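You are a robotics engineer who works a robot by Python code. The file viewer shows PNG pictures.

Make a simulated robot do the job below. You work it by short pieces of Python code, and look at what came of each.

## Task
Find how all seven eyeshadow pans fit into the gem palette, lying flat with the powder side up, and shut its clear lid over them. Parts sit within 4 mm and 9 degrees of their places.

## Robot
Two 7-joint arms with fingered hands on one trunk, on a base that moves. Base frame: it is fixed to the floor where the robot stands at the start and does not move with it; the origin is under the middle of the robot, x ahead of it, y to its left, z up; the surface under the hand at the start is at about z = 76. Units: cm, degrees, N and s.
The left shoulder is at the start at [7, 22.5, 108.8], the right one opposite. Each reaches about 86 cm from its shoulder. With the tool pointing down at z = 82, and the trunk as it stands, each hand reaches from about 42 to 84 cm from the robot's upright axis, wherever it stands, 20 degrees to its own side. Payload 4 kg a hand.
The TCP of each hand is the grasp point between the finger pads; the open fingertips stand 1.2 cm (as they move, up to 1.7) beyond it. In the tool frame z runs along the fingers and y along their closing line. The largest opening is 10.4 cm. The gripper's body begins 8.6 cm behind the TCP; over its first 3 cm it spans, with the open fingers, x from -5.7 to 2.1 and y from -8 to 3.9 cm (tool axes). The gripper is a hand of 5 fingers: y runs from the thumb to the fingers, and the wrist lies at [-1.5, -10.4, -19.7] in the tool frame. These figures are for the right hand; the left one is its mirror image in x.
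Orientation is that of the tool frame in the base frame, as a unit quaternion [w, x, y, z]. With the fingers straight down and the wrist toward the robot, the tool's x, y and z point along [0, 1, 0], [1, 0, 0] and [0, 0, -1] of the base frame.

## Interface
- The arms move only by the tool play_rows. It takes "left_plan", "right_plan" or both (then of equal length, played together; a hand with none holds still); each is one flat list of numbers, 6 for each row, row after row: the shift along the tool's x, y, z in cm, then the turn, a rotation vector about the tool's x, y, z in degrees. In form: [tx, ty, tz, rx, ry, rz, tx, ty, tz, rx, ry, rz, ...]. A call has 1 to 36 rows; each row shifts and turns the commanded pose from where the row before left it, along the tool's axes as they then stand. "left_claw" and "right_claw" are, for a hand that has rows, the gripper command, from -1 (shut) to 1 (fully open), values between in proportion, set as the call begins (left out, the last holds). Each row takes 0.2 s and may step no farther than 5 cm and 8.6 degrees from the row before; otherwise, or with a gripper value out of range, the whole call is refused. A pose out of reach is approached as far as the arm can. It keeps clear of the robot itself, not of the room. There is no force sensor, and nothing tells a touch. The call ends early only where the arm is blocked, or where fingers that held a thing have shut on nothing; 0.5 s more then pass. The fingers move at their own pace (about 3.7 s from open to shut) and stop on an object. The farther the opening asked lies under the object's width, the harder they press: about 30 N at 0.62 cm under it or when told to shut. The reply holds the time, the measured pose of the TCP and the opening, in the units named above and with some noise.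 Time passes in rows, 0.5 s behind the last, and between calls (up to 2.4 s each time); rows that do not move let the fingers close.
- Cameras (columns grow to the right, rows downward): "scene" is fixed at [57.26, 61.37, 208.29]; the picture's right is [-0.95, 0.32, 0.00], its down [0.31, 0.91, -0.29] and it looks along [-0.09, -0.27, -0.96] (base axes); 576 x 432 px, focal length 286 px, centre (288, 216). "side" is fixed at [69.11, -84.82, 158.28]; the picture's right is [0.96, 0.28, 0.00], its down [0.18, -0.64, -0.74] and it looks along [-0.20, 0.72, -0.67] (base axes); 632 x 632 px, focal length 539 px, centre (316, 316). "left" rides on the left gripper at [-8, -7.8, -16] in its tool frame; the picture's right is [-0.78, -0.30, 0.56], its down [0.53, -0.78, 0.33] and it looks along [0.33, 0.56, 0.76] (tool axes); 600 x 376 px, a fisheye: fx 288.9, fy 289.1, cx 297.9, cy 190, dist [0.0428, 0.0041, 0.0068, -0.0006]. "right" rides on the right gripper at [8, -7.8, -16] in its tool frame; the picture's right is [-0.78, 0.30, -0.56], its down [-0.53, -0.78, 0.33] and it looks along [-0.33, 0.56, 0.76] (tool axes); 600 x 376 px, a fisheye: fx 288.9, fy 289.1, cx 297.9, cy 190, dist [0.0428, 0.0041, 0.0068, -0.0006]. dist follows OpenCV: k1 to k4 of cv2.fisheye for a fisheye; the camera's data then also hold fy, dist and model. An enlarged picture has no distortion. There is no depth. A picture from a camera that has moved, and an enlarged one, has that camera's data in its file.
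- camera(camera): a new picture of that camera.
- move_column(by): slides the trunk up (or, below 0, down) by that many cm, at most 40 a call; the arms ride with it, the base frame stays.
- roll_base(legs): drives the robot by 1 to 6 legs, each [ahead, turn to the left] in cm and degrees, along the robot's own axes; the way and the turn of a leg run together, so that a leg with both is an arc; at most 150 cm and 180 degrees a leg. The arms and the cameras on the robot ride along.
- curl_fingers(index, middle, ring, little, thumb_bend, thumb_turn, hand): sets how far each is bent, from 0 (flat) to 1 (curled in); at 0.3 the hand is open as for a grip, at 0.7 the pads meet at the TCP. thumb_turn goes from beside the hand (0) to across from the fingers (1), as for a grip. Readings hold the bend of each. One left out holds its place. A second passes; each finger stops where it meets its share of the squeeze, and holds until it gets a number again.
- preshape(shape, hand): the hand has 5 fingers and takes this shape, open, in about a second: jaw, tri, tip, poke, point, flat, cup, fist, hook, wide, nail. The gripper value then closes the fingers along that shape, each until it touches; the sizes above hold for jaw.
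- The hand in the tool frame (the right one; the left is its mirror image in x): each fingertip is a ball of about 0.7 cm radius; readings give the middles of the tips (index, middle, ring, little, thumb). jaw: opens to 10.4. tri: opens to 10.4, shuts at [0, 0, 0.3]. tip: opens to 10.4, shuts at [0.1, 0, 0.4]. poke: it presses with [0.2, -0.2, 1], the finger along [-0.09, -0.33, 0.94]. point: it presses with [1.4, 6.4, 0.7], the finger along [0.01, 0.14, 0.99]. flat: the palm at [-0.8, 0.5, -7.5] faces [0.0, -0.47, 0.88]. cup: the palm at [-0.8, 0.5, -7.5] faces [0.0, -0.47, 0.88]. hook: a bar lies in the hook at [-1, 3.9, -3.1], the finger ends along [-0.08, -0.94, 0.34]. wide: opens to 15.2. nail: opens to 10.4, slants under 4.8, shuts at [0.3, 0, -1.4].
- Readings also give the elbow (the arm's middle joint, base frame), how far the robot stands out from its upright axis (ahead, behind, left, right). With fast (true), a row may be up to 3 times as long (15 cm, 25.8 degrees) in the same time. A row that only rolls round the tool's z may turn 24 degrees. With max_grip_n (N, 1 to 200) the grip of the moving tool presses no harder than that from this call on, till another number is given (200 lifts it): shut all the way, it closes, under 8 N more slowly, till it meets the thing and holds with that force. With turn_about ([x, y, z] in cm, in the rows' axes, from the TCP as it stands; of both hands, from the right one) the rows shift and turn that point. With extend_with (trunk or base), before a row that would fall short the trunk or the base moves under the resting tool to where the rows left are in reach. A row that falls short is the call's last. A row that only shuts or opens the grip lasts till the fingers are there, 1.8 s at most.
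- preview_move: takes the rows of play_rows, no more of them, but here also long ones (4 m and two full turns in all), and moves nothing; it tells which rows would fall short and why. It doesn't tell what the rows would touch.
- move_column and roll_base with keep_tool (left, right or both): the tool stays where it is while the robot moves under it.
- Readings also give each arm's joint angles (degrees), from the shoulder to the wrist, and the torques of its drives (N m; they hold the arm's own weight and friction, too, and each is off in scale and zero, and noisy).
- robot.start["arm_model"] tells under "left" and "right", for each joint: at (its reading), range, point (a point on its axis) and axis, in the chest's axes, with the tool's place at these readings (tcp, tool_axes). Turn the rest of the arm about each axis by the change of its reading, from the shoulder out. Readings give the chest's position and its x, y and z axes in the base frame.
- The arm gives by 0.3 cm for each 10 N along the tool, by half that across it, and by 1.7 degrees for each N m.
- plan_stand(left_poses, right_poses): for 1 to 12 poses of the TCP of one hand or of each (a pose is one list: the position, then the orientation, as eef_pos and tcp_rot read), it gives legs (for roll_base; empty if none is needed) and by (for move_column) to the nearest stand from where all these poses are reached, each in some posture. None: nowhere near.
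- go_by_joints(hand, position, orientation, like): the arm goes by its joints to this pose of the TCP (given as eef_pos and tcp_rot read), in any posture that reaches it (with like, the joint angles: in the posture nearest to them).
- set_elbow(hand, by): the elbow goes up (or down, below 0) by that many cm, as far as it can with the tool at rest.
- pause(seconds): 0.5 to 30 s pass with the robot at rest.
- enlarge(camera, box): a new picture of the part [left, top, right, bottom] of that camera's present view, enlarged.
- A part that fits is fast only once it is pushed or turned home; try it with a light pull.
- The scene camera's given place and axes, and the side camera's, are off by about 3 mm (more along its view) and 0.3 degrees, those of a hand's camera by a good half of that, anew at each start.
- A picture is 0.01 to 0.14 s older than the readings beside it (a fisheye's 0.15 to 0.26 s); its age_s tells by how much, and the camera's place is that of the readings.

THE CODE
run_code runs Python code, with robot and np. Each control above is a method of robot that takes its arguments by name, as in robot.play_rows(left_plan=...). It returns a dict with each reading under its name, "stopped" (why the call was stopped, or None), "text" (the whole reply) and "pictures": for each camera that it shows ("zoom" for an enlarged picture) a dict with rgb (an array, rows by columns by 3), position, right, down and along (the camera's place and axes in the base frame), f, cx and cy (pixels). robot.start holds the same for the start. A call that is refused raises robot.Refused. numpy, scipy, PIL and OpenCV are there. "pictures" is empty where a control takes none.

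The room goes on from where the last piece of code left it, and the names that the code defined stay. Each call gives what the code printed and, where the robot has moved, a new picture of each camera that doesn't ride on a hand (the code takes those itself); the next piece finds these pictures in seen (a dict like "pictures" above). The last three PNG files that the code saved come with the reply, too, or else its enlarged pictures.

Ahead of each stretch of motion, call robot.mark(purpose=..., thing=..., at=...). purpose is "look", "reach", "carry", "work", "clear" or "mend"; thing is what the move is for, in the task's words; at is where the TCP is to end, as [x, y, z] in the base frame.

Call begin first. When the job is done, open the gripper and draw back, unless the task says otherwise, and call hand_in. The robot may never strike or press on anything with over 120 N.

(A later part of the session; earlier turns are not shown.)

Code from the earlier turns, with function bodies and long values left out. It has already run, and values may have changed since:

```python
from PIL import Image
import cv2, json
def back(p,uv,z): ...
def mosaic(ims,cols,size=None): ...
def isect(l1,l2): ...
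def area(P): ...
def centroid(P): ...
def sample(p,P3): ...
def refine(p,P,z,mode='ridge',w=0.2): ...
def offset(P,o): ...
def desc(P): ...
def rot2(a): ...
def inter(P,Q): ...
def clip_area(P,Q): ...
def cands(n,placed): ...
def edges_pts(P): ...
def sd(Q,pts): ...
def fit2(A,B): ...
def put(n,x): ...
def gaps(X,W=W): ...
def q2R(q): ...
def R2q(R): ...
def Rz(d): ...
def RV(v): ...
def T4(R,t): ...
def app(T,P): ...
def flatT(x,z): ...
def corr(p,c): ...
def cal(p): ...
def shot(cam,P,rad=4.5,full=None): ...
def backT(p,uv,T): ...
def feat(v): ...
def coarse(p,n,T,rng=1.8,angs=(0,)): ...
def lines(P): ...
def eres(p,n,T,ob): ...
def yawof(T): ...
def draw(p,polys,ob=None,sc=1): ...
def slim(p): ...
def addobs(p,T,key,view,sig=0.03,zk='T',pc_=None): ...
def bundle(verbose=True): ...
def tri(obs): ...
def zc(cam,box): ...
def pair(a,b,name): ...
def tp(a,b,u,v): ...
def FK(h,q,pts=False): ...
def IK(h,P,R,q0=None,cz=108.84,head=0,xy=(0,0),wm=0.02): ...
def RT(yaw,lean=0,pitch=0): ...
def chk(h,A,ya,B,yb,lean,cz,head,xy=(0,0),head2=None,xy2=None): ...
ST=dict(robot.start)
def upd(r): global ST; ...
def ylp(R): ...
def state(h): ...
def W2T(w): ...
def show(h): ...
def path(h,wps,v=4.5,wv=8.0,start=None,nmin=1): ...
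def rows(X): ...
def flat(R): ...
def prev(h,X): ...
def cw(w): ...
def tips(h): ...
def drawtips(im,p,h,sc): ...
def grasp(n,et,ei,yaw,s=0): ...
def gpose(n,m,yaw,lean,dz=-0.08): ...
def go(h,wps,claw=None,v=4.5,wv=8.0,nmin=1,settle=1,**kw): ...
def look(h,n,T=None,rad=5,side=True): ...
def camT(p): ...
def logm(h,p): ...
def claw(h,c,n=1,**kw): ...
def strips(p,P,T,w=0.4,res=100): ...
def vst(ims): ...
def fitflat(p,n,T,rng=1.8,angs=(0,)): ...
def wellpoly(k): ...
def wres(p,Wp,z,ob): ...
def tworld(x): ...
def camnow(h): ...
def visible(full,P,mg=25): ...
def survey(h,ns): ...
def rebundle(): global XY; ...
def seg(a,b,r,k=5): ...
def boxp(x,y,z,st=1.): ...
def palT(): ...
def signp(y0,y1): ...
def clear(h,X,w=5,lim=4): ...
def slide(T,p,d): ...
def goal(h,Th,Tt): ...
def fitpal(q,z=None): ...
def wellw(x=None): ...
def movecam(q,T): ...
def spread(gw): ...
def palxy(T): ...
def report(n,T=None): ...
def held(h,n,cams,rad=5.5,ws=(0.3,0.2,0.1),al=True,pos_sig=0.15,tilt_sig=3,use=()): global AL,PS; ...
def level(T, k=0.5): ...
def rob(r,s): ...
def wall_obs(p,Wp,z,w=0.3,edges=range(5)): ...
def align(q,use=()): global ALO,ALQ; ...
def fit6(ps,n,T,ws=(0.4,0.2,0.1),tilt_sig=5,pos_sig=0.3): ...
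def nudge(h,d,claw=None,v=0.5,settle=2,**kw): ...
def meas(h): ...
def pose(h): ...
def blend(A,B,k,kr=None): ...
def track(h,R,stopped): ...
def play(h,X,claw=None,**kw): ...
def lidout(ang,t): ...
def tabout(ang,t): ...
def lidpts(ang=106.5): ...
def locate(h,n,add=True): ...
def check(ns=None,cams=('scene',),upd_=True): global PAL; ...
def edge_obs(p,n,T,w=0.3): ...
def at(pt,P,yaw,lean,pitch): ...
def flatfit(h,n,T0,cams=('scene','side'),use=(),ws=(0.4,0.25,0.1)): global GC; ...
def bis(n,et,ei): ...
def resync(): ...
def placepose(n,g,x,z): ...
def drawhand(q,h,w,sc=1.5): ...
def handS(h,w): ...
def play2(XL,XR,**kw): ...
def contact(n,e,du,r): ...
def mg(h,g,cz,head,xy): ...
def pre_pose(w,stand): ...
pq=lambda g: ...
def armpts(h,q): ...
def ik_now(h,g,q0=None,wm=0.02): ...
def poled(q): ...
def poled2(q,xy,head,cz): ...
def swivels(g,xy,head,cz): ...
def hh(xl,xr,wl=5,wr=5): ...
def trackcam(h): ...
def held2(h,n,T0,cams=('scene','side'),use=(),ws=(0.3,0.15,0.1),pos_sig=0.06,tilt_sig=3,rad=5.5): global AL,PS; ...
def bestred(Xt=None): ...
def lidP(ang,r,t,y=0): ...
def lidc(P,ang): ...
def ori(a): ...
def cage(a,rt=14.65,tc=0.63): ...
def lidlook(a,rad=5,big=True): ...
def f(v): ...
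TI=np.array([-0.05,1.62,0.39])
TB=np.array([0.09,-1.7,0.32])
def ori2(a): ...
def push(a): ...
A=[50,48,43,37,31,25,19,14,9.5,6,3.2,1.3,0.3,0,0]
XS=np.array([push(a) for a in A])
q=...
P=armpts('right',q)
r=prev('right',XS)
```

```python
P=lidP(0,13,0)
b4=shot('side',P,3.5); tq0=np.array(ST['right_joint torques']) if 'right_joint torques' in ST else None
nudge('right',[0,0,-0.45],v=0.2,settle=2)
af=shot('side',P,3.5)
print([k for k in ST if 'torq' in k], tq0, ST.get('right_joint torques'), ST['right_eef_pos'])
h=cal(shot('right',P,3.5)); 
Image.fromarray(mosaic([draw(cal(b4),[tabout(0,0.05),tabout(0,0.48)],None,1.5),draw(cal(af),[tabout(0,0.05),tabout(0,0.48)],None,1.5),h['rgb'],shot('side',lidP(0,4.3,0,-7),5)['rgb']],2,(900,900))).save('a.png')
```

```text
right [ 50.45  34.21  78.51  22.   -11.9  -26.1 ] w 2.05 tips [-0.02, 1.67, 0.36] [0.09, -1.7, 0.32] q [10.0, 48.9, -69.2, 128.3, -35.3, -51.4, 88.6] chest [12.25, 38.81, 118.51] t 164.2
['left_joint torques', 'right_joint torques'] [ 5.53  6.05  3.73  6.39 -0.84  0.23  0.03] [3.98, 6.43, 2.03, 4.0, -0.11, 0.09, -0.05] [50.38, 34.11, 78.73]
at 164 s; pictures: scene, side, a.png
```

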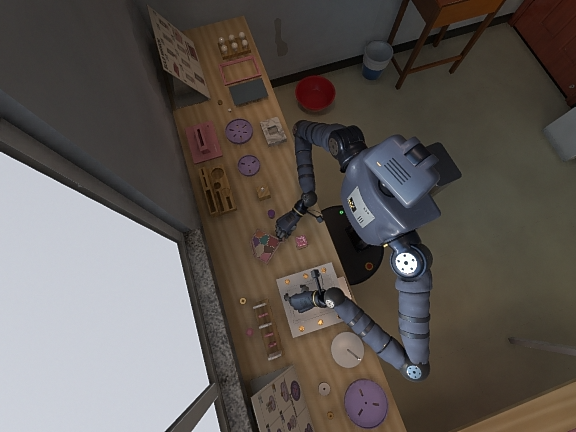

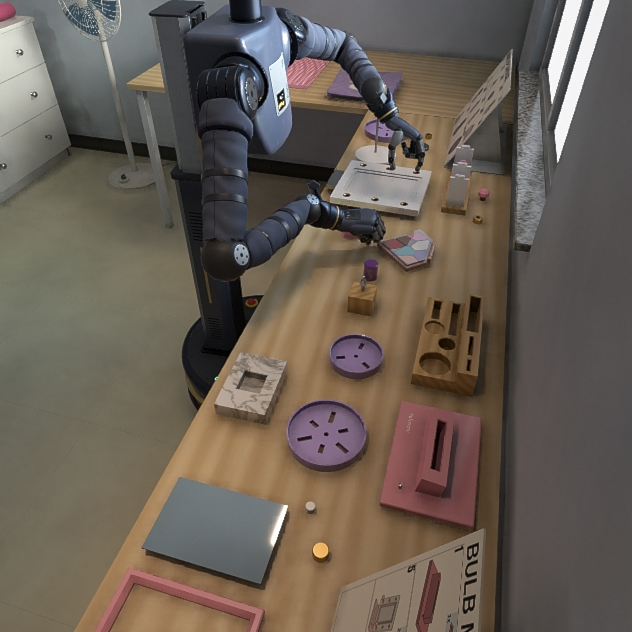

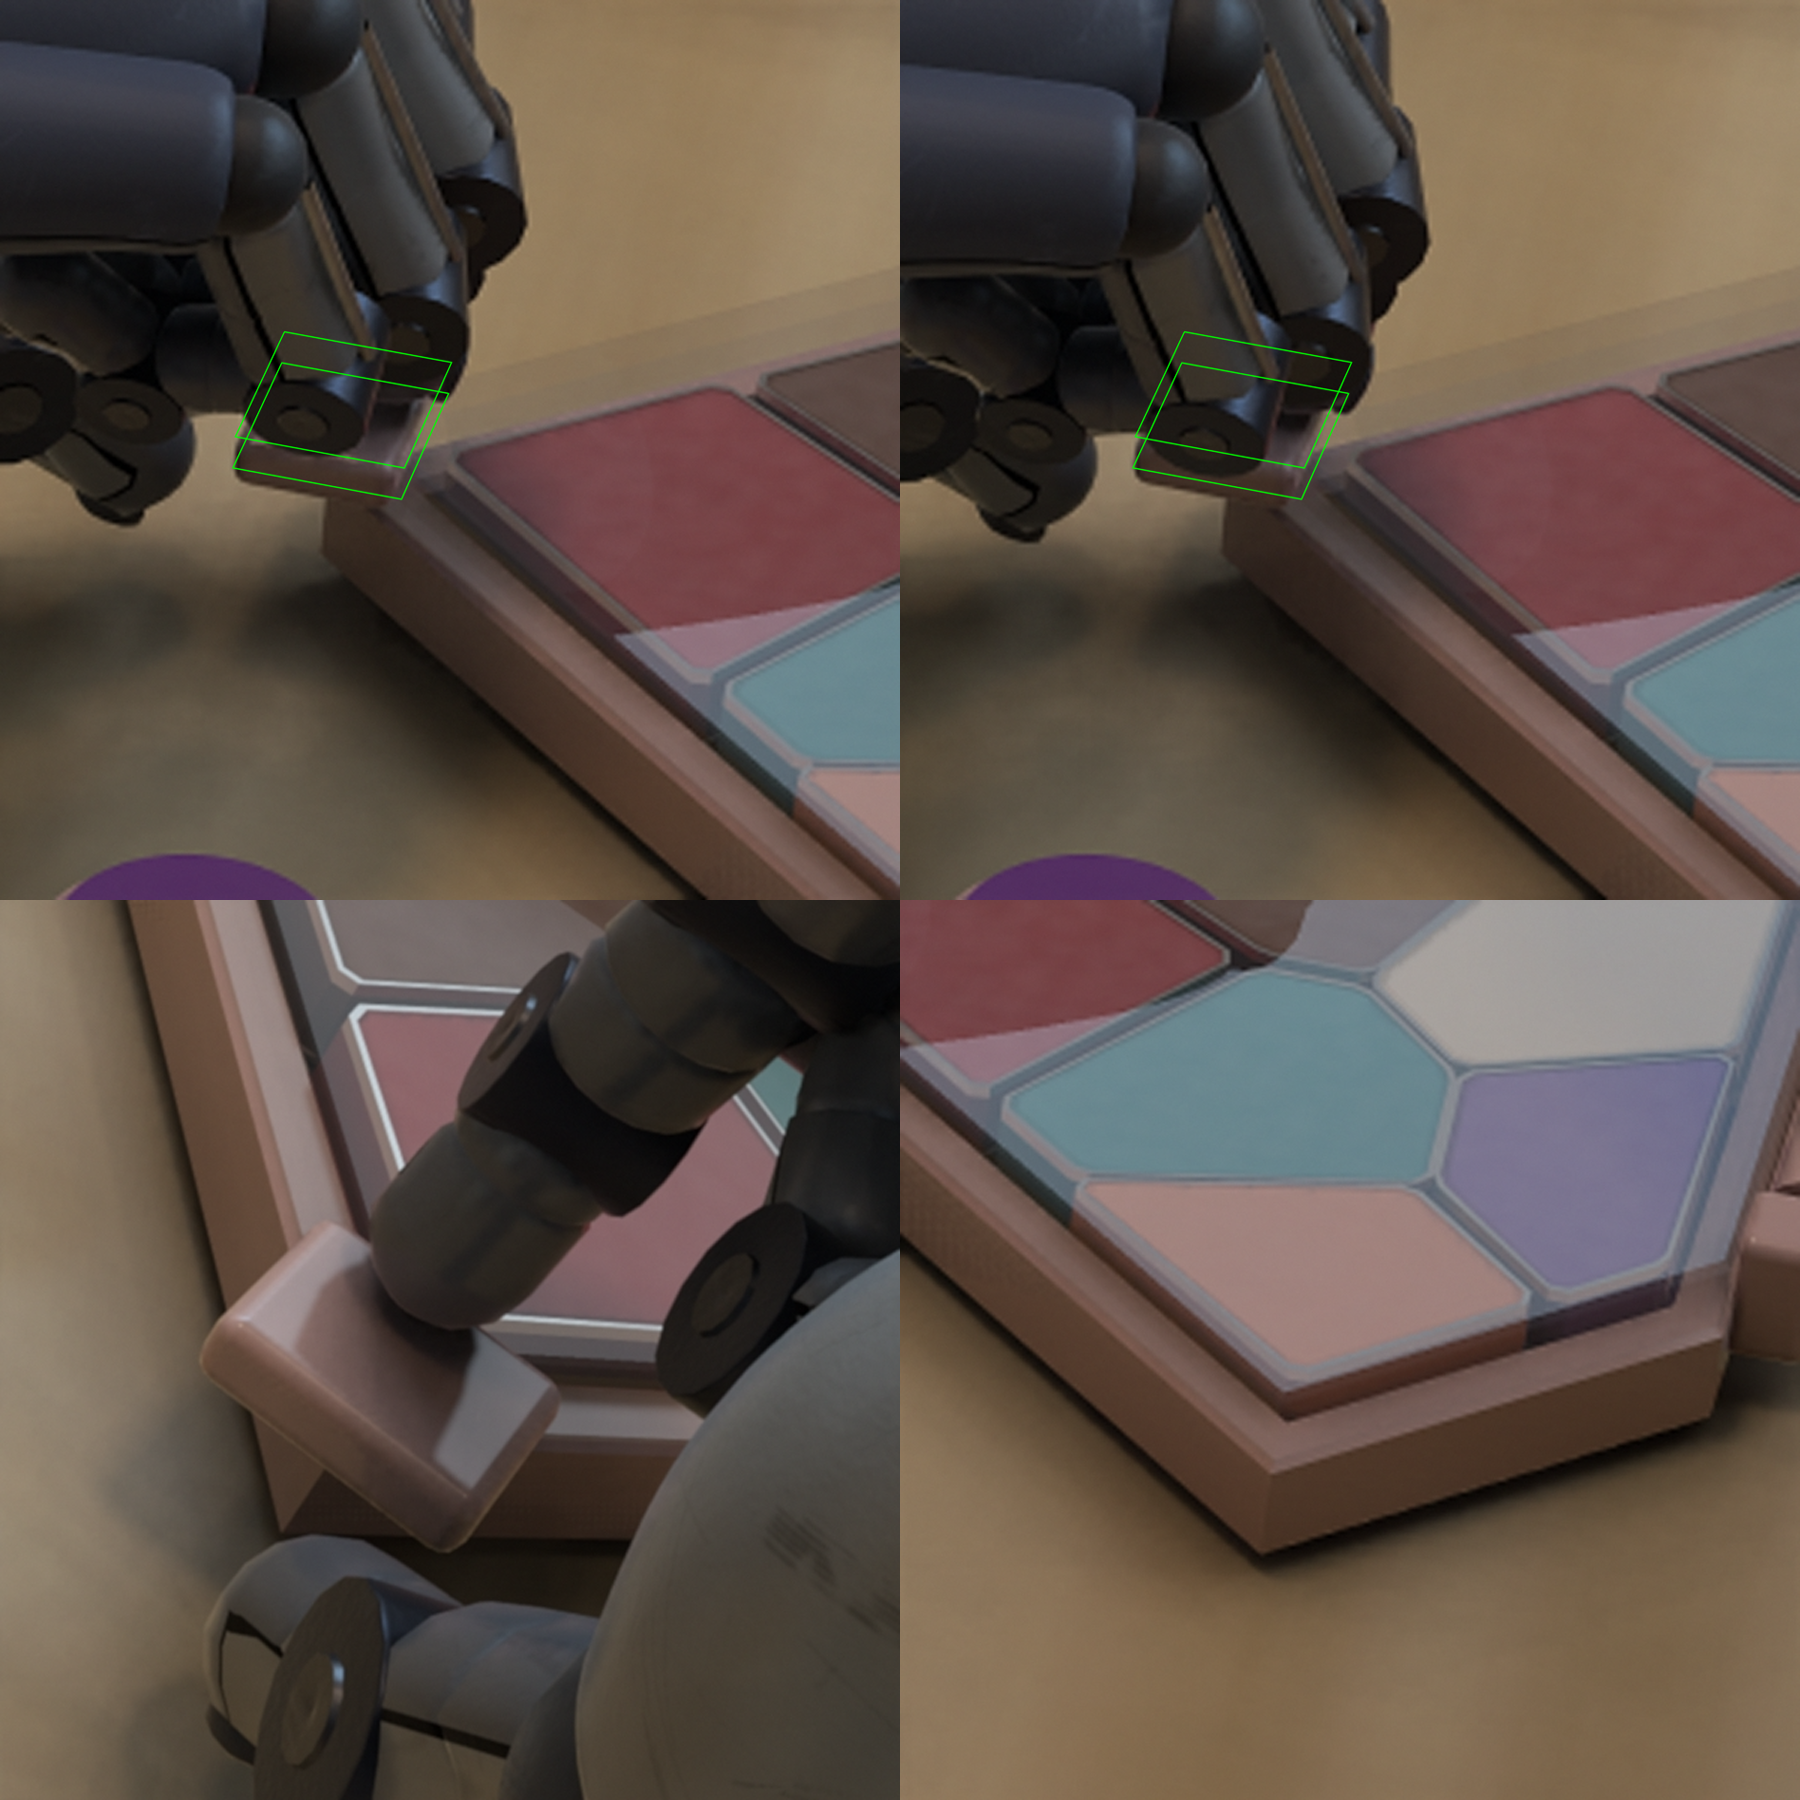

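```python
s=state('right'); end=[49,18,94,40,-4,-8]
X=path('right',[s+[0,0,2.0,0,0,0],s+[0,-4,8,4,2,4],end],v=3.6); clear('right',X,3,5); r=robot.preview_move(right_plan=flat(rows(X))); print(r['text'])
if 'every row is in reach' in r['text']:
    robot.mark(purpose='clear',thing='clear lid of the palette',at=end[:3])
    play('right',X,claw=1)
    check(upd_=False)
    af2=shot('side',P,3.5)
    Image.fromarray(mosaic([draw(cal(af),[tabout(0,0.05),tabout(0,0.48)],None,1.5),draw(cal(af2),[tabout(0,0.05),tabout(0,0.48)],None,1.5)],2,(900,900))).save('a.png')
    a=robot.start['pictures']['scene']['rgb']; b=robot.camera(camera='scene')['pictures']['scene']['rgb']
    Image.fromarray(np.hstack([cv2.resize(i[:,130:430],None,fx=3,fy=3,interpolation=cv2.INTER_CUBIC) for i in (a,b)])).save('b.png')
```

```text
clearance {'cyl': (4.9, 0, [-4.0, -1.0, -5.0]), 'bottle': (2.3, 1, [0.0, -3.0, -2.0])}
right hand would fall short: row 5, 6, 7, 8, 9 (row 5: joint 4 at its end (1 is at the shoulder); short by 3.4 cm and 4.0 degrees; the last pose is in reach with the trunk moved by 5.0 cm; with extend_with the robot looks for a place from which the rows are in reach)
right fingertips at the last pose, as now bent (base frame): [[50.3, 19.0, 93.8], [48.9, 16.3, 98.5], [49.7, 14.8, 99.1], [50.2, 13.8, 99.7], [47.7, 16.9, 93.5]]
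at 164 s; pictures: scene, side
```

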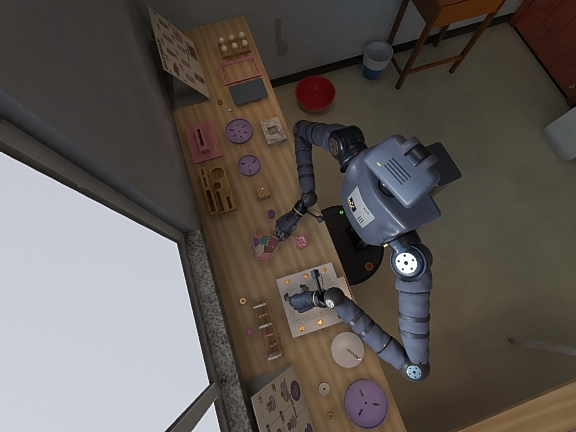

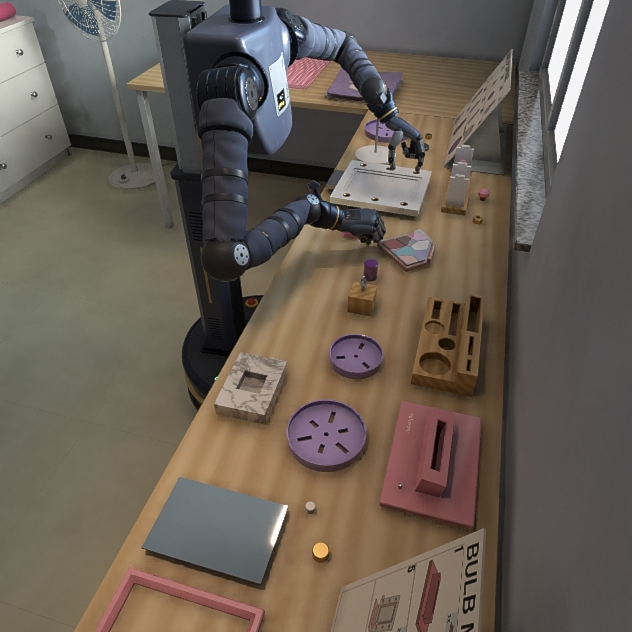

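```python
end=[56,16,93,50,-4,-4]
X=path('right',[s+[0,0,2.0,0,0,0],s+[3,-4,7.5,8,2,8],end],v=3.6); clear('right',X,3,5); r=robot.preview_move(right_plan=flat(rows(X))); print(r['text']); print(X[:4].round(2))
if 'every row is in reach' in r['text']:
    robot.mark(purpose='clear',thing='clear lid of the palette',at=end[:3])
    play('right',X,claw=1)
    check(upd_=False)
    af2=shot('side',P,3.5)
    Image.fromarray(mosaic([draw(cal(af),[tabout(0,0.05),tabout(0,0.48)],None,1.5),draw(cal(af2),[tabout(0,0.05),tabout(0,0.48)],None,1.5)],2,(900,900))).save('a.png')
    a=robot.start['pictures']['scene']['rgb']; b=robot.camera(camera='scene')['pictures']['scene']['rgb']
    Image.fromarray(np.hstack([cv2.resize(i[:,130:430],None,fx=3,fy=3,interpolation=cv2.INTER_CUBIC) for i in (a,b)])).save('b.png')
```

```text
clearance {'cyl': (4.9, 0, [-4.0, -1.0, -5.0]), 'bottle': (2.3, 1, [0.0, -3.0, -2.0])}
every row is in reach
right fingertips at the last pose, as now bent (base frame): [[57.0, 17.2, 92.7], [56.4, 14.5, 97.6], [57.5, 13.2, 98.2], [58.2, 12.4, 98.8], [54.8, 14.6, 92.6]]
[[ 50.45  34.21  78.51  22.   -11.9  -26.1 ]
 [ 50.45  34.21  79.77  22.   -11.9  -26.1 ]
 [ 50.87  33.77  82.17  22.93 -11.68 -25.09]
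 [ 52.34  32.05  84.36  26.49 -10.8  -21.42]]
right [56.02 15.98 92.99 49.9  -4.   -4.1 ] w 10.43 tips [0.01, 5.89, 0.2] [0.06, -5.98, 0.04] q [58.4, 85.8, -71.3, 126.1, 89.8, -40.3, -7.7] chest [12.29, 38.8, 118.53] t 166.7
pal scene [64.552 34.175] -2.68 [ 0  0  0 12 33] 46
scene cream [-0.    -0.002] -0.1 (0.031, 0.014, [28, 2, 11, 22, 13, 22], 107)
scene purple [0.001 0.003] -0.0 (0.054, 0.003, [15, 17, 10, 29, 22], 93)
scene pink [-0.     0.002] -0.0 (0.044, 0.004, [26, 20, 27, 30], 103)
scene orange [-0.001  0.003] 0.0 (0.049, 0.003, [18, 15, 17, 11], 61)
scene brown [0.014 0.002] 0.1 (0.042, 0.003, [0, 1, 2, 2, 6], 11)
scene teal [0.    0.003] 0.0 (0.053, 0.005, [11, 27, 15, 13, 8, 29], 103)
scene red [0.031 0.039] -0.2 (0.05, 0.003, [28, 25, 35, 29], 117)
at 167 s; pictures: scene, side, c.png, a.png, b.png
```

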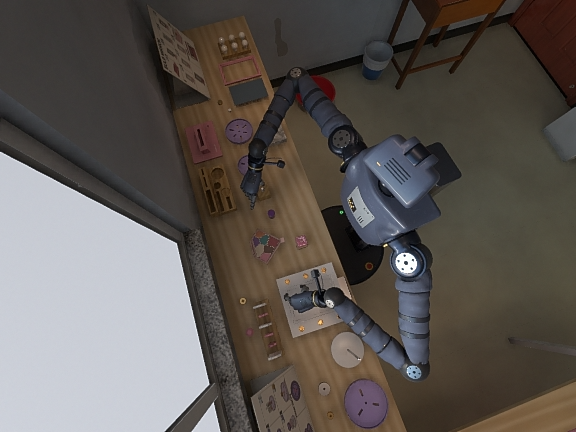

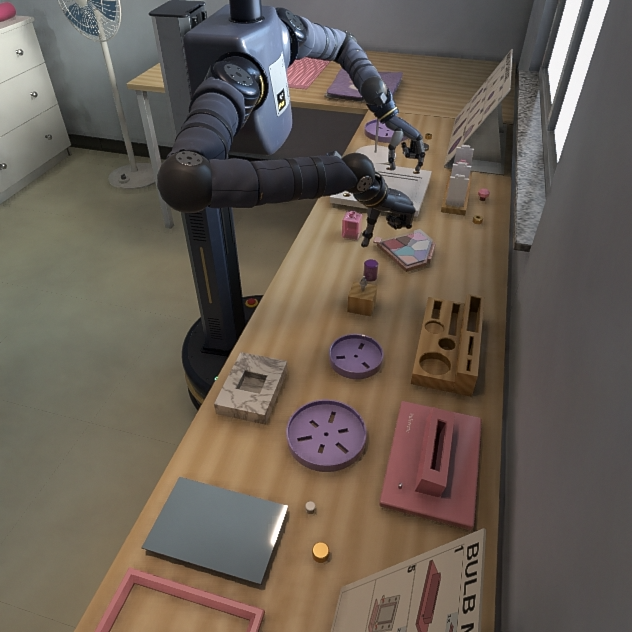

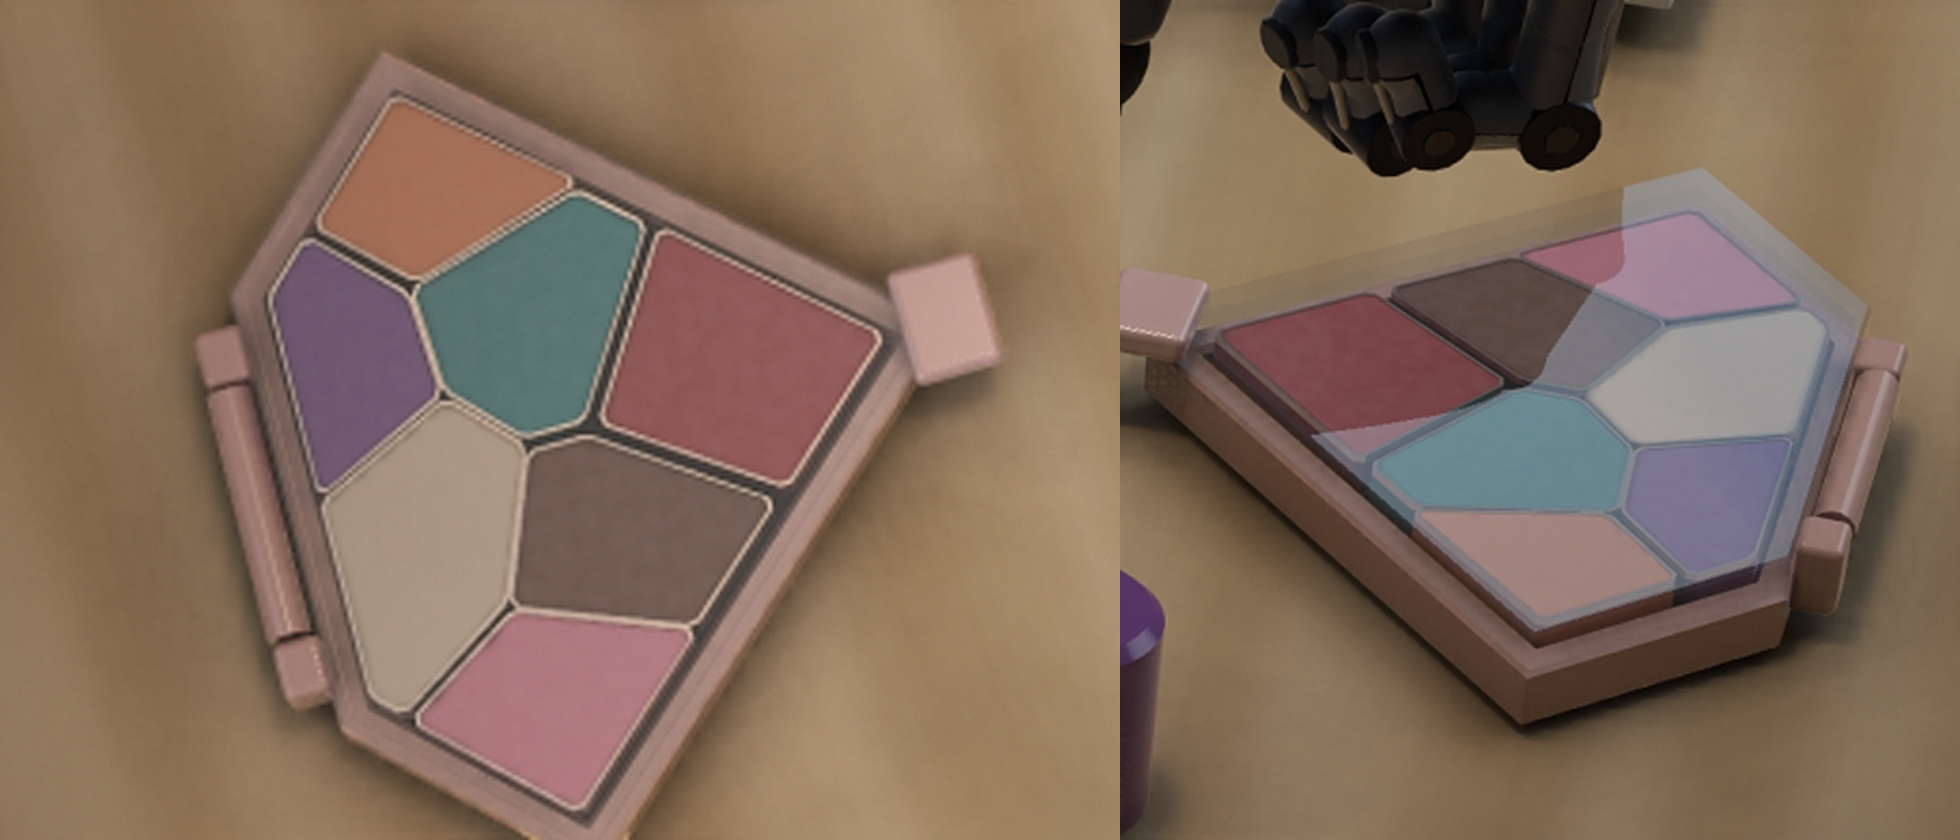

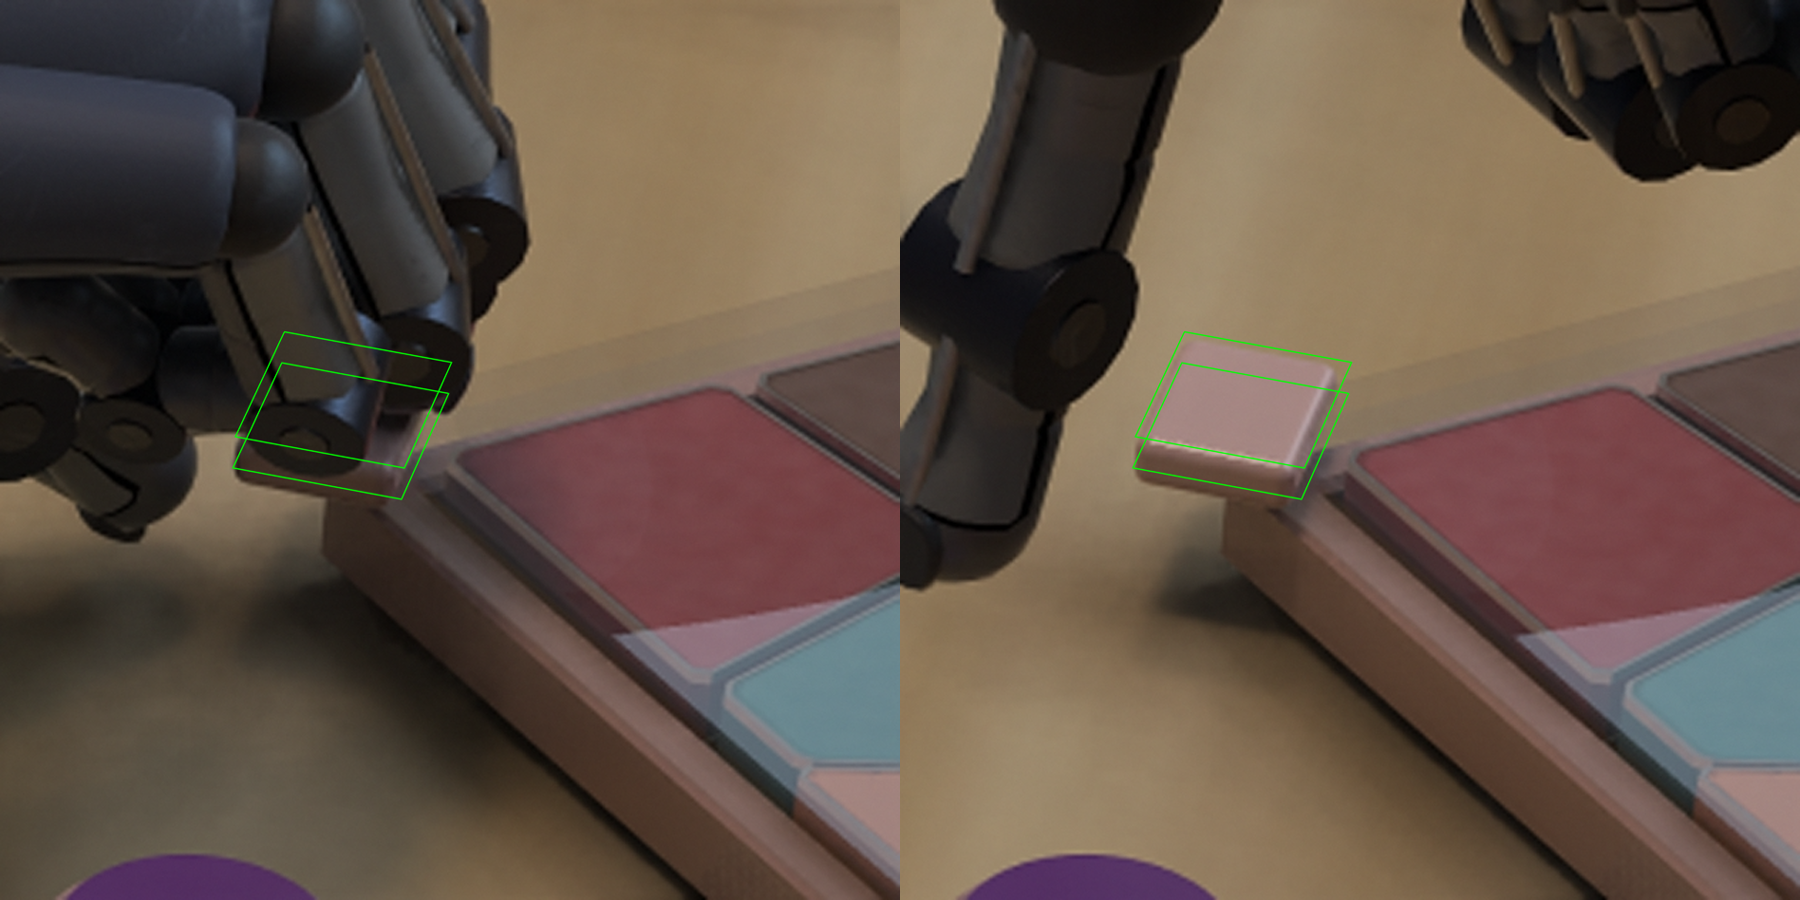

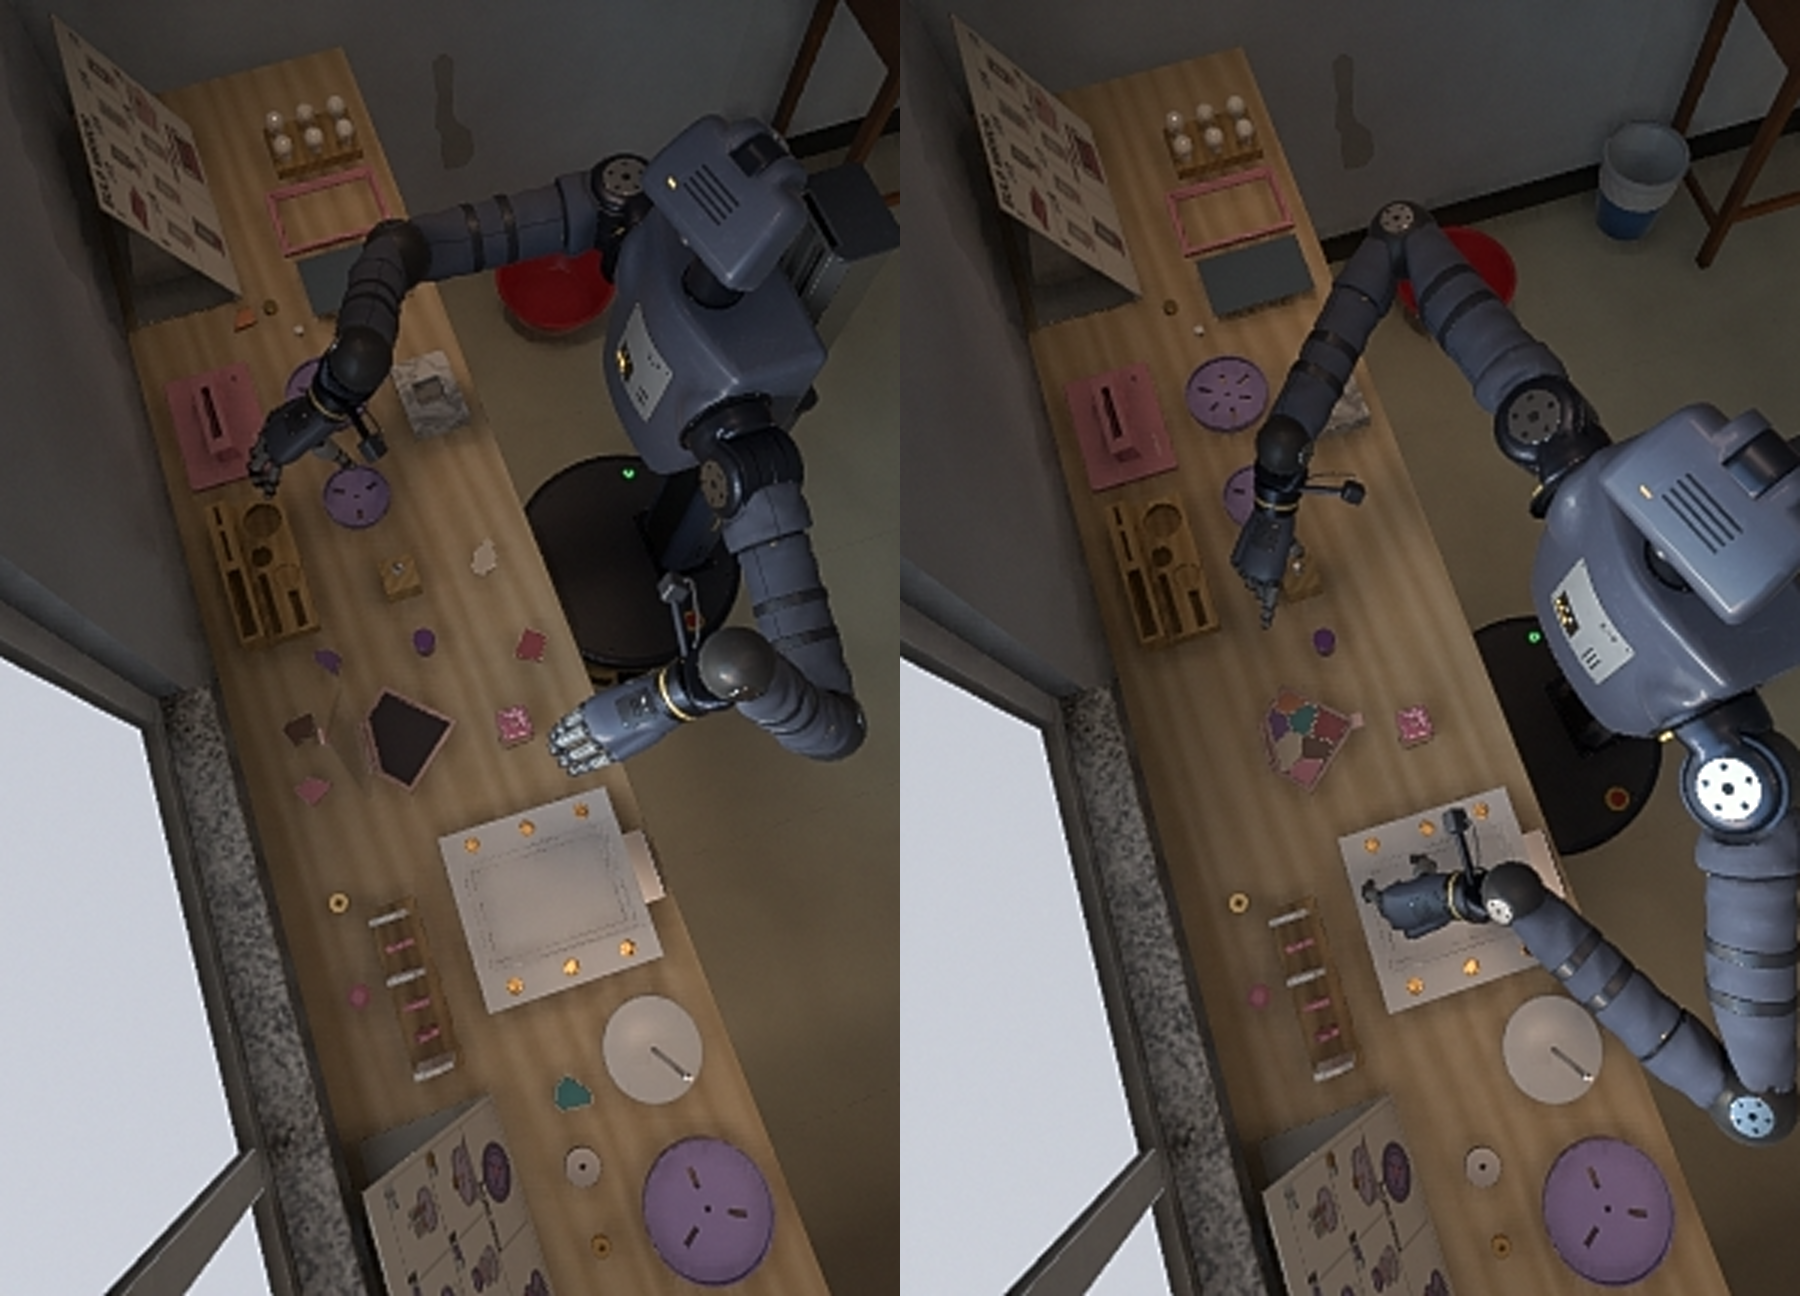

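Request:
hand_in()

```text
Handed in.
```

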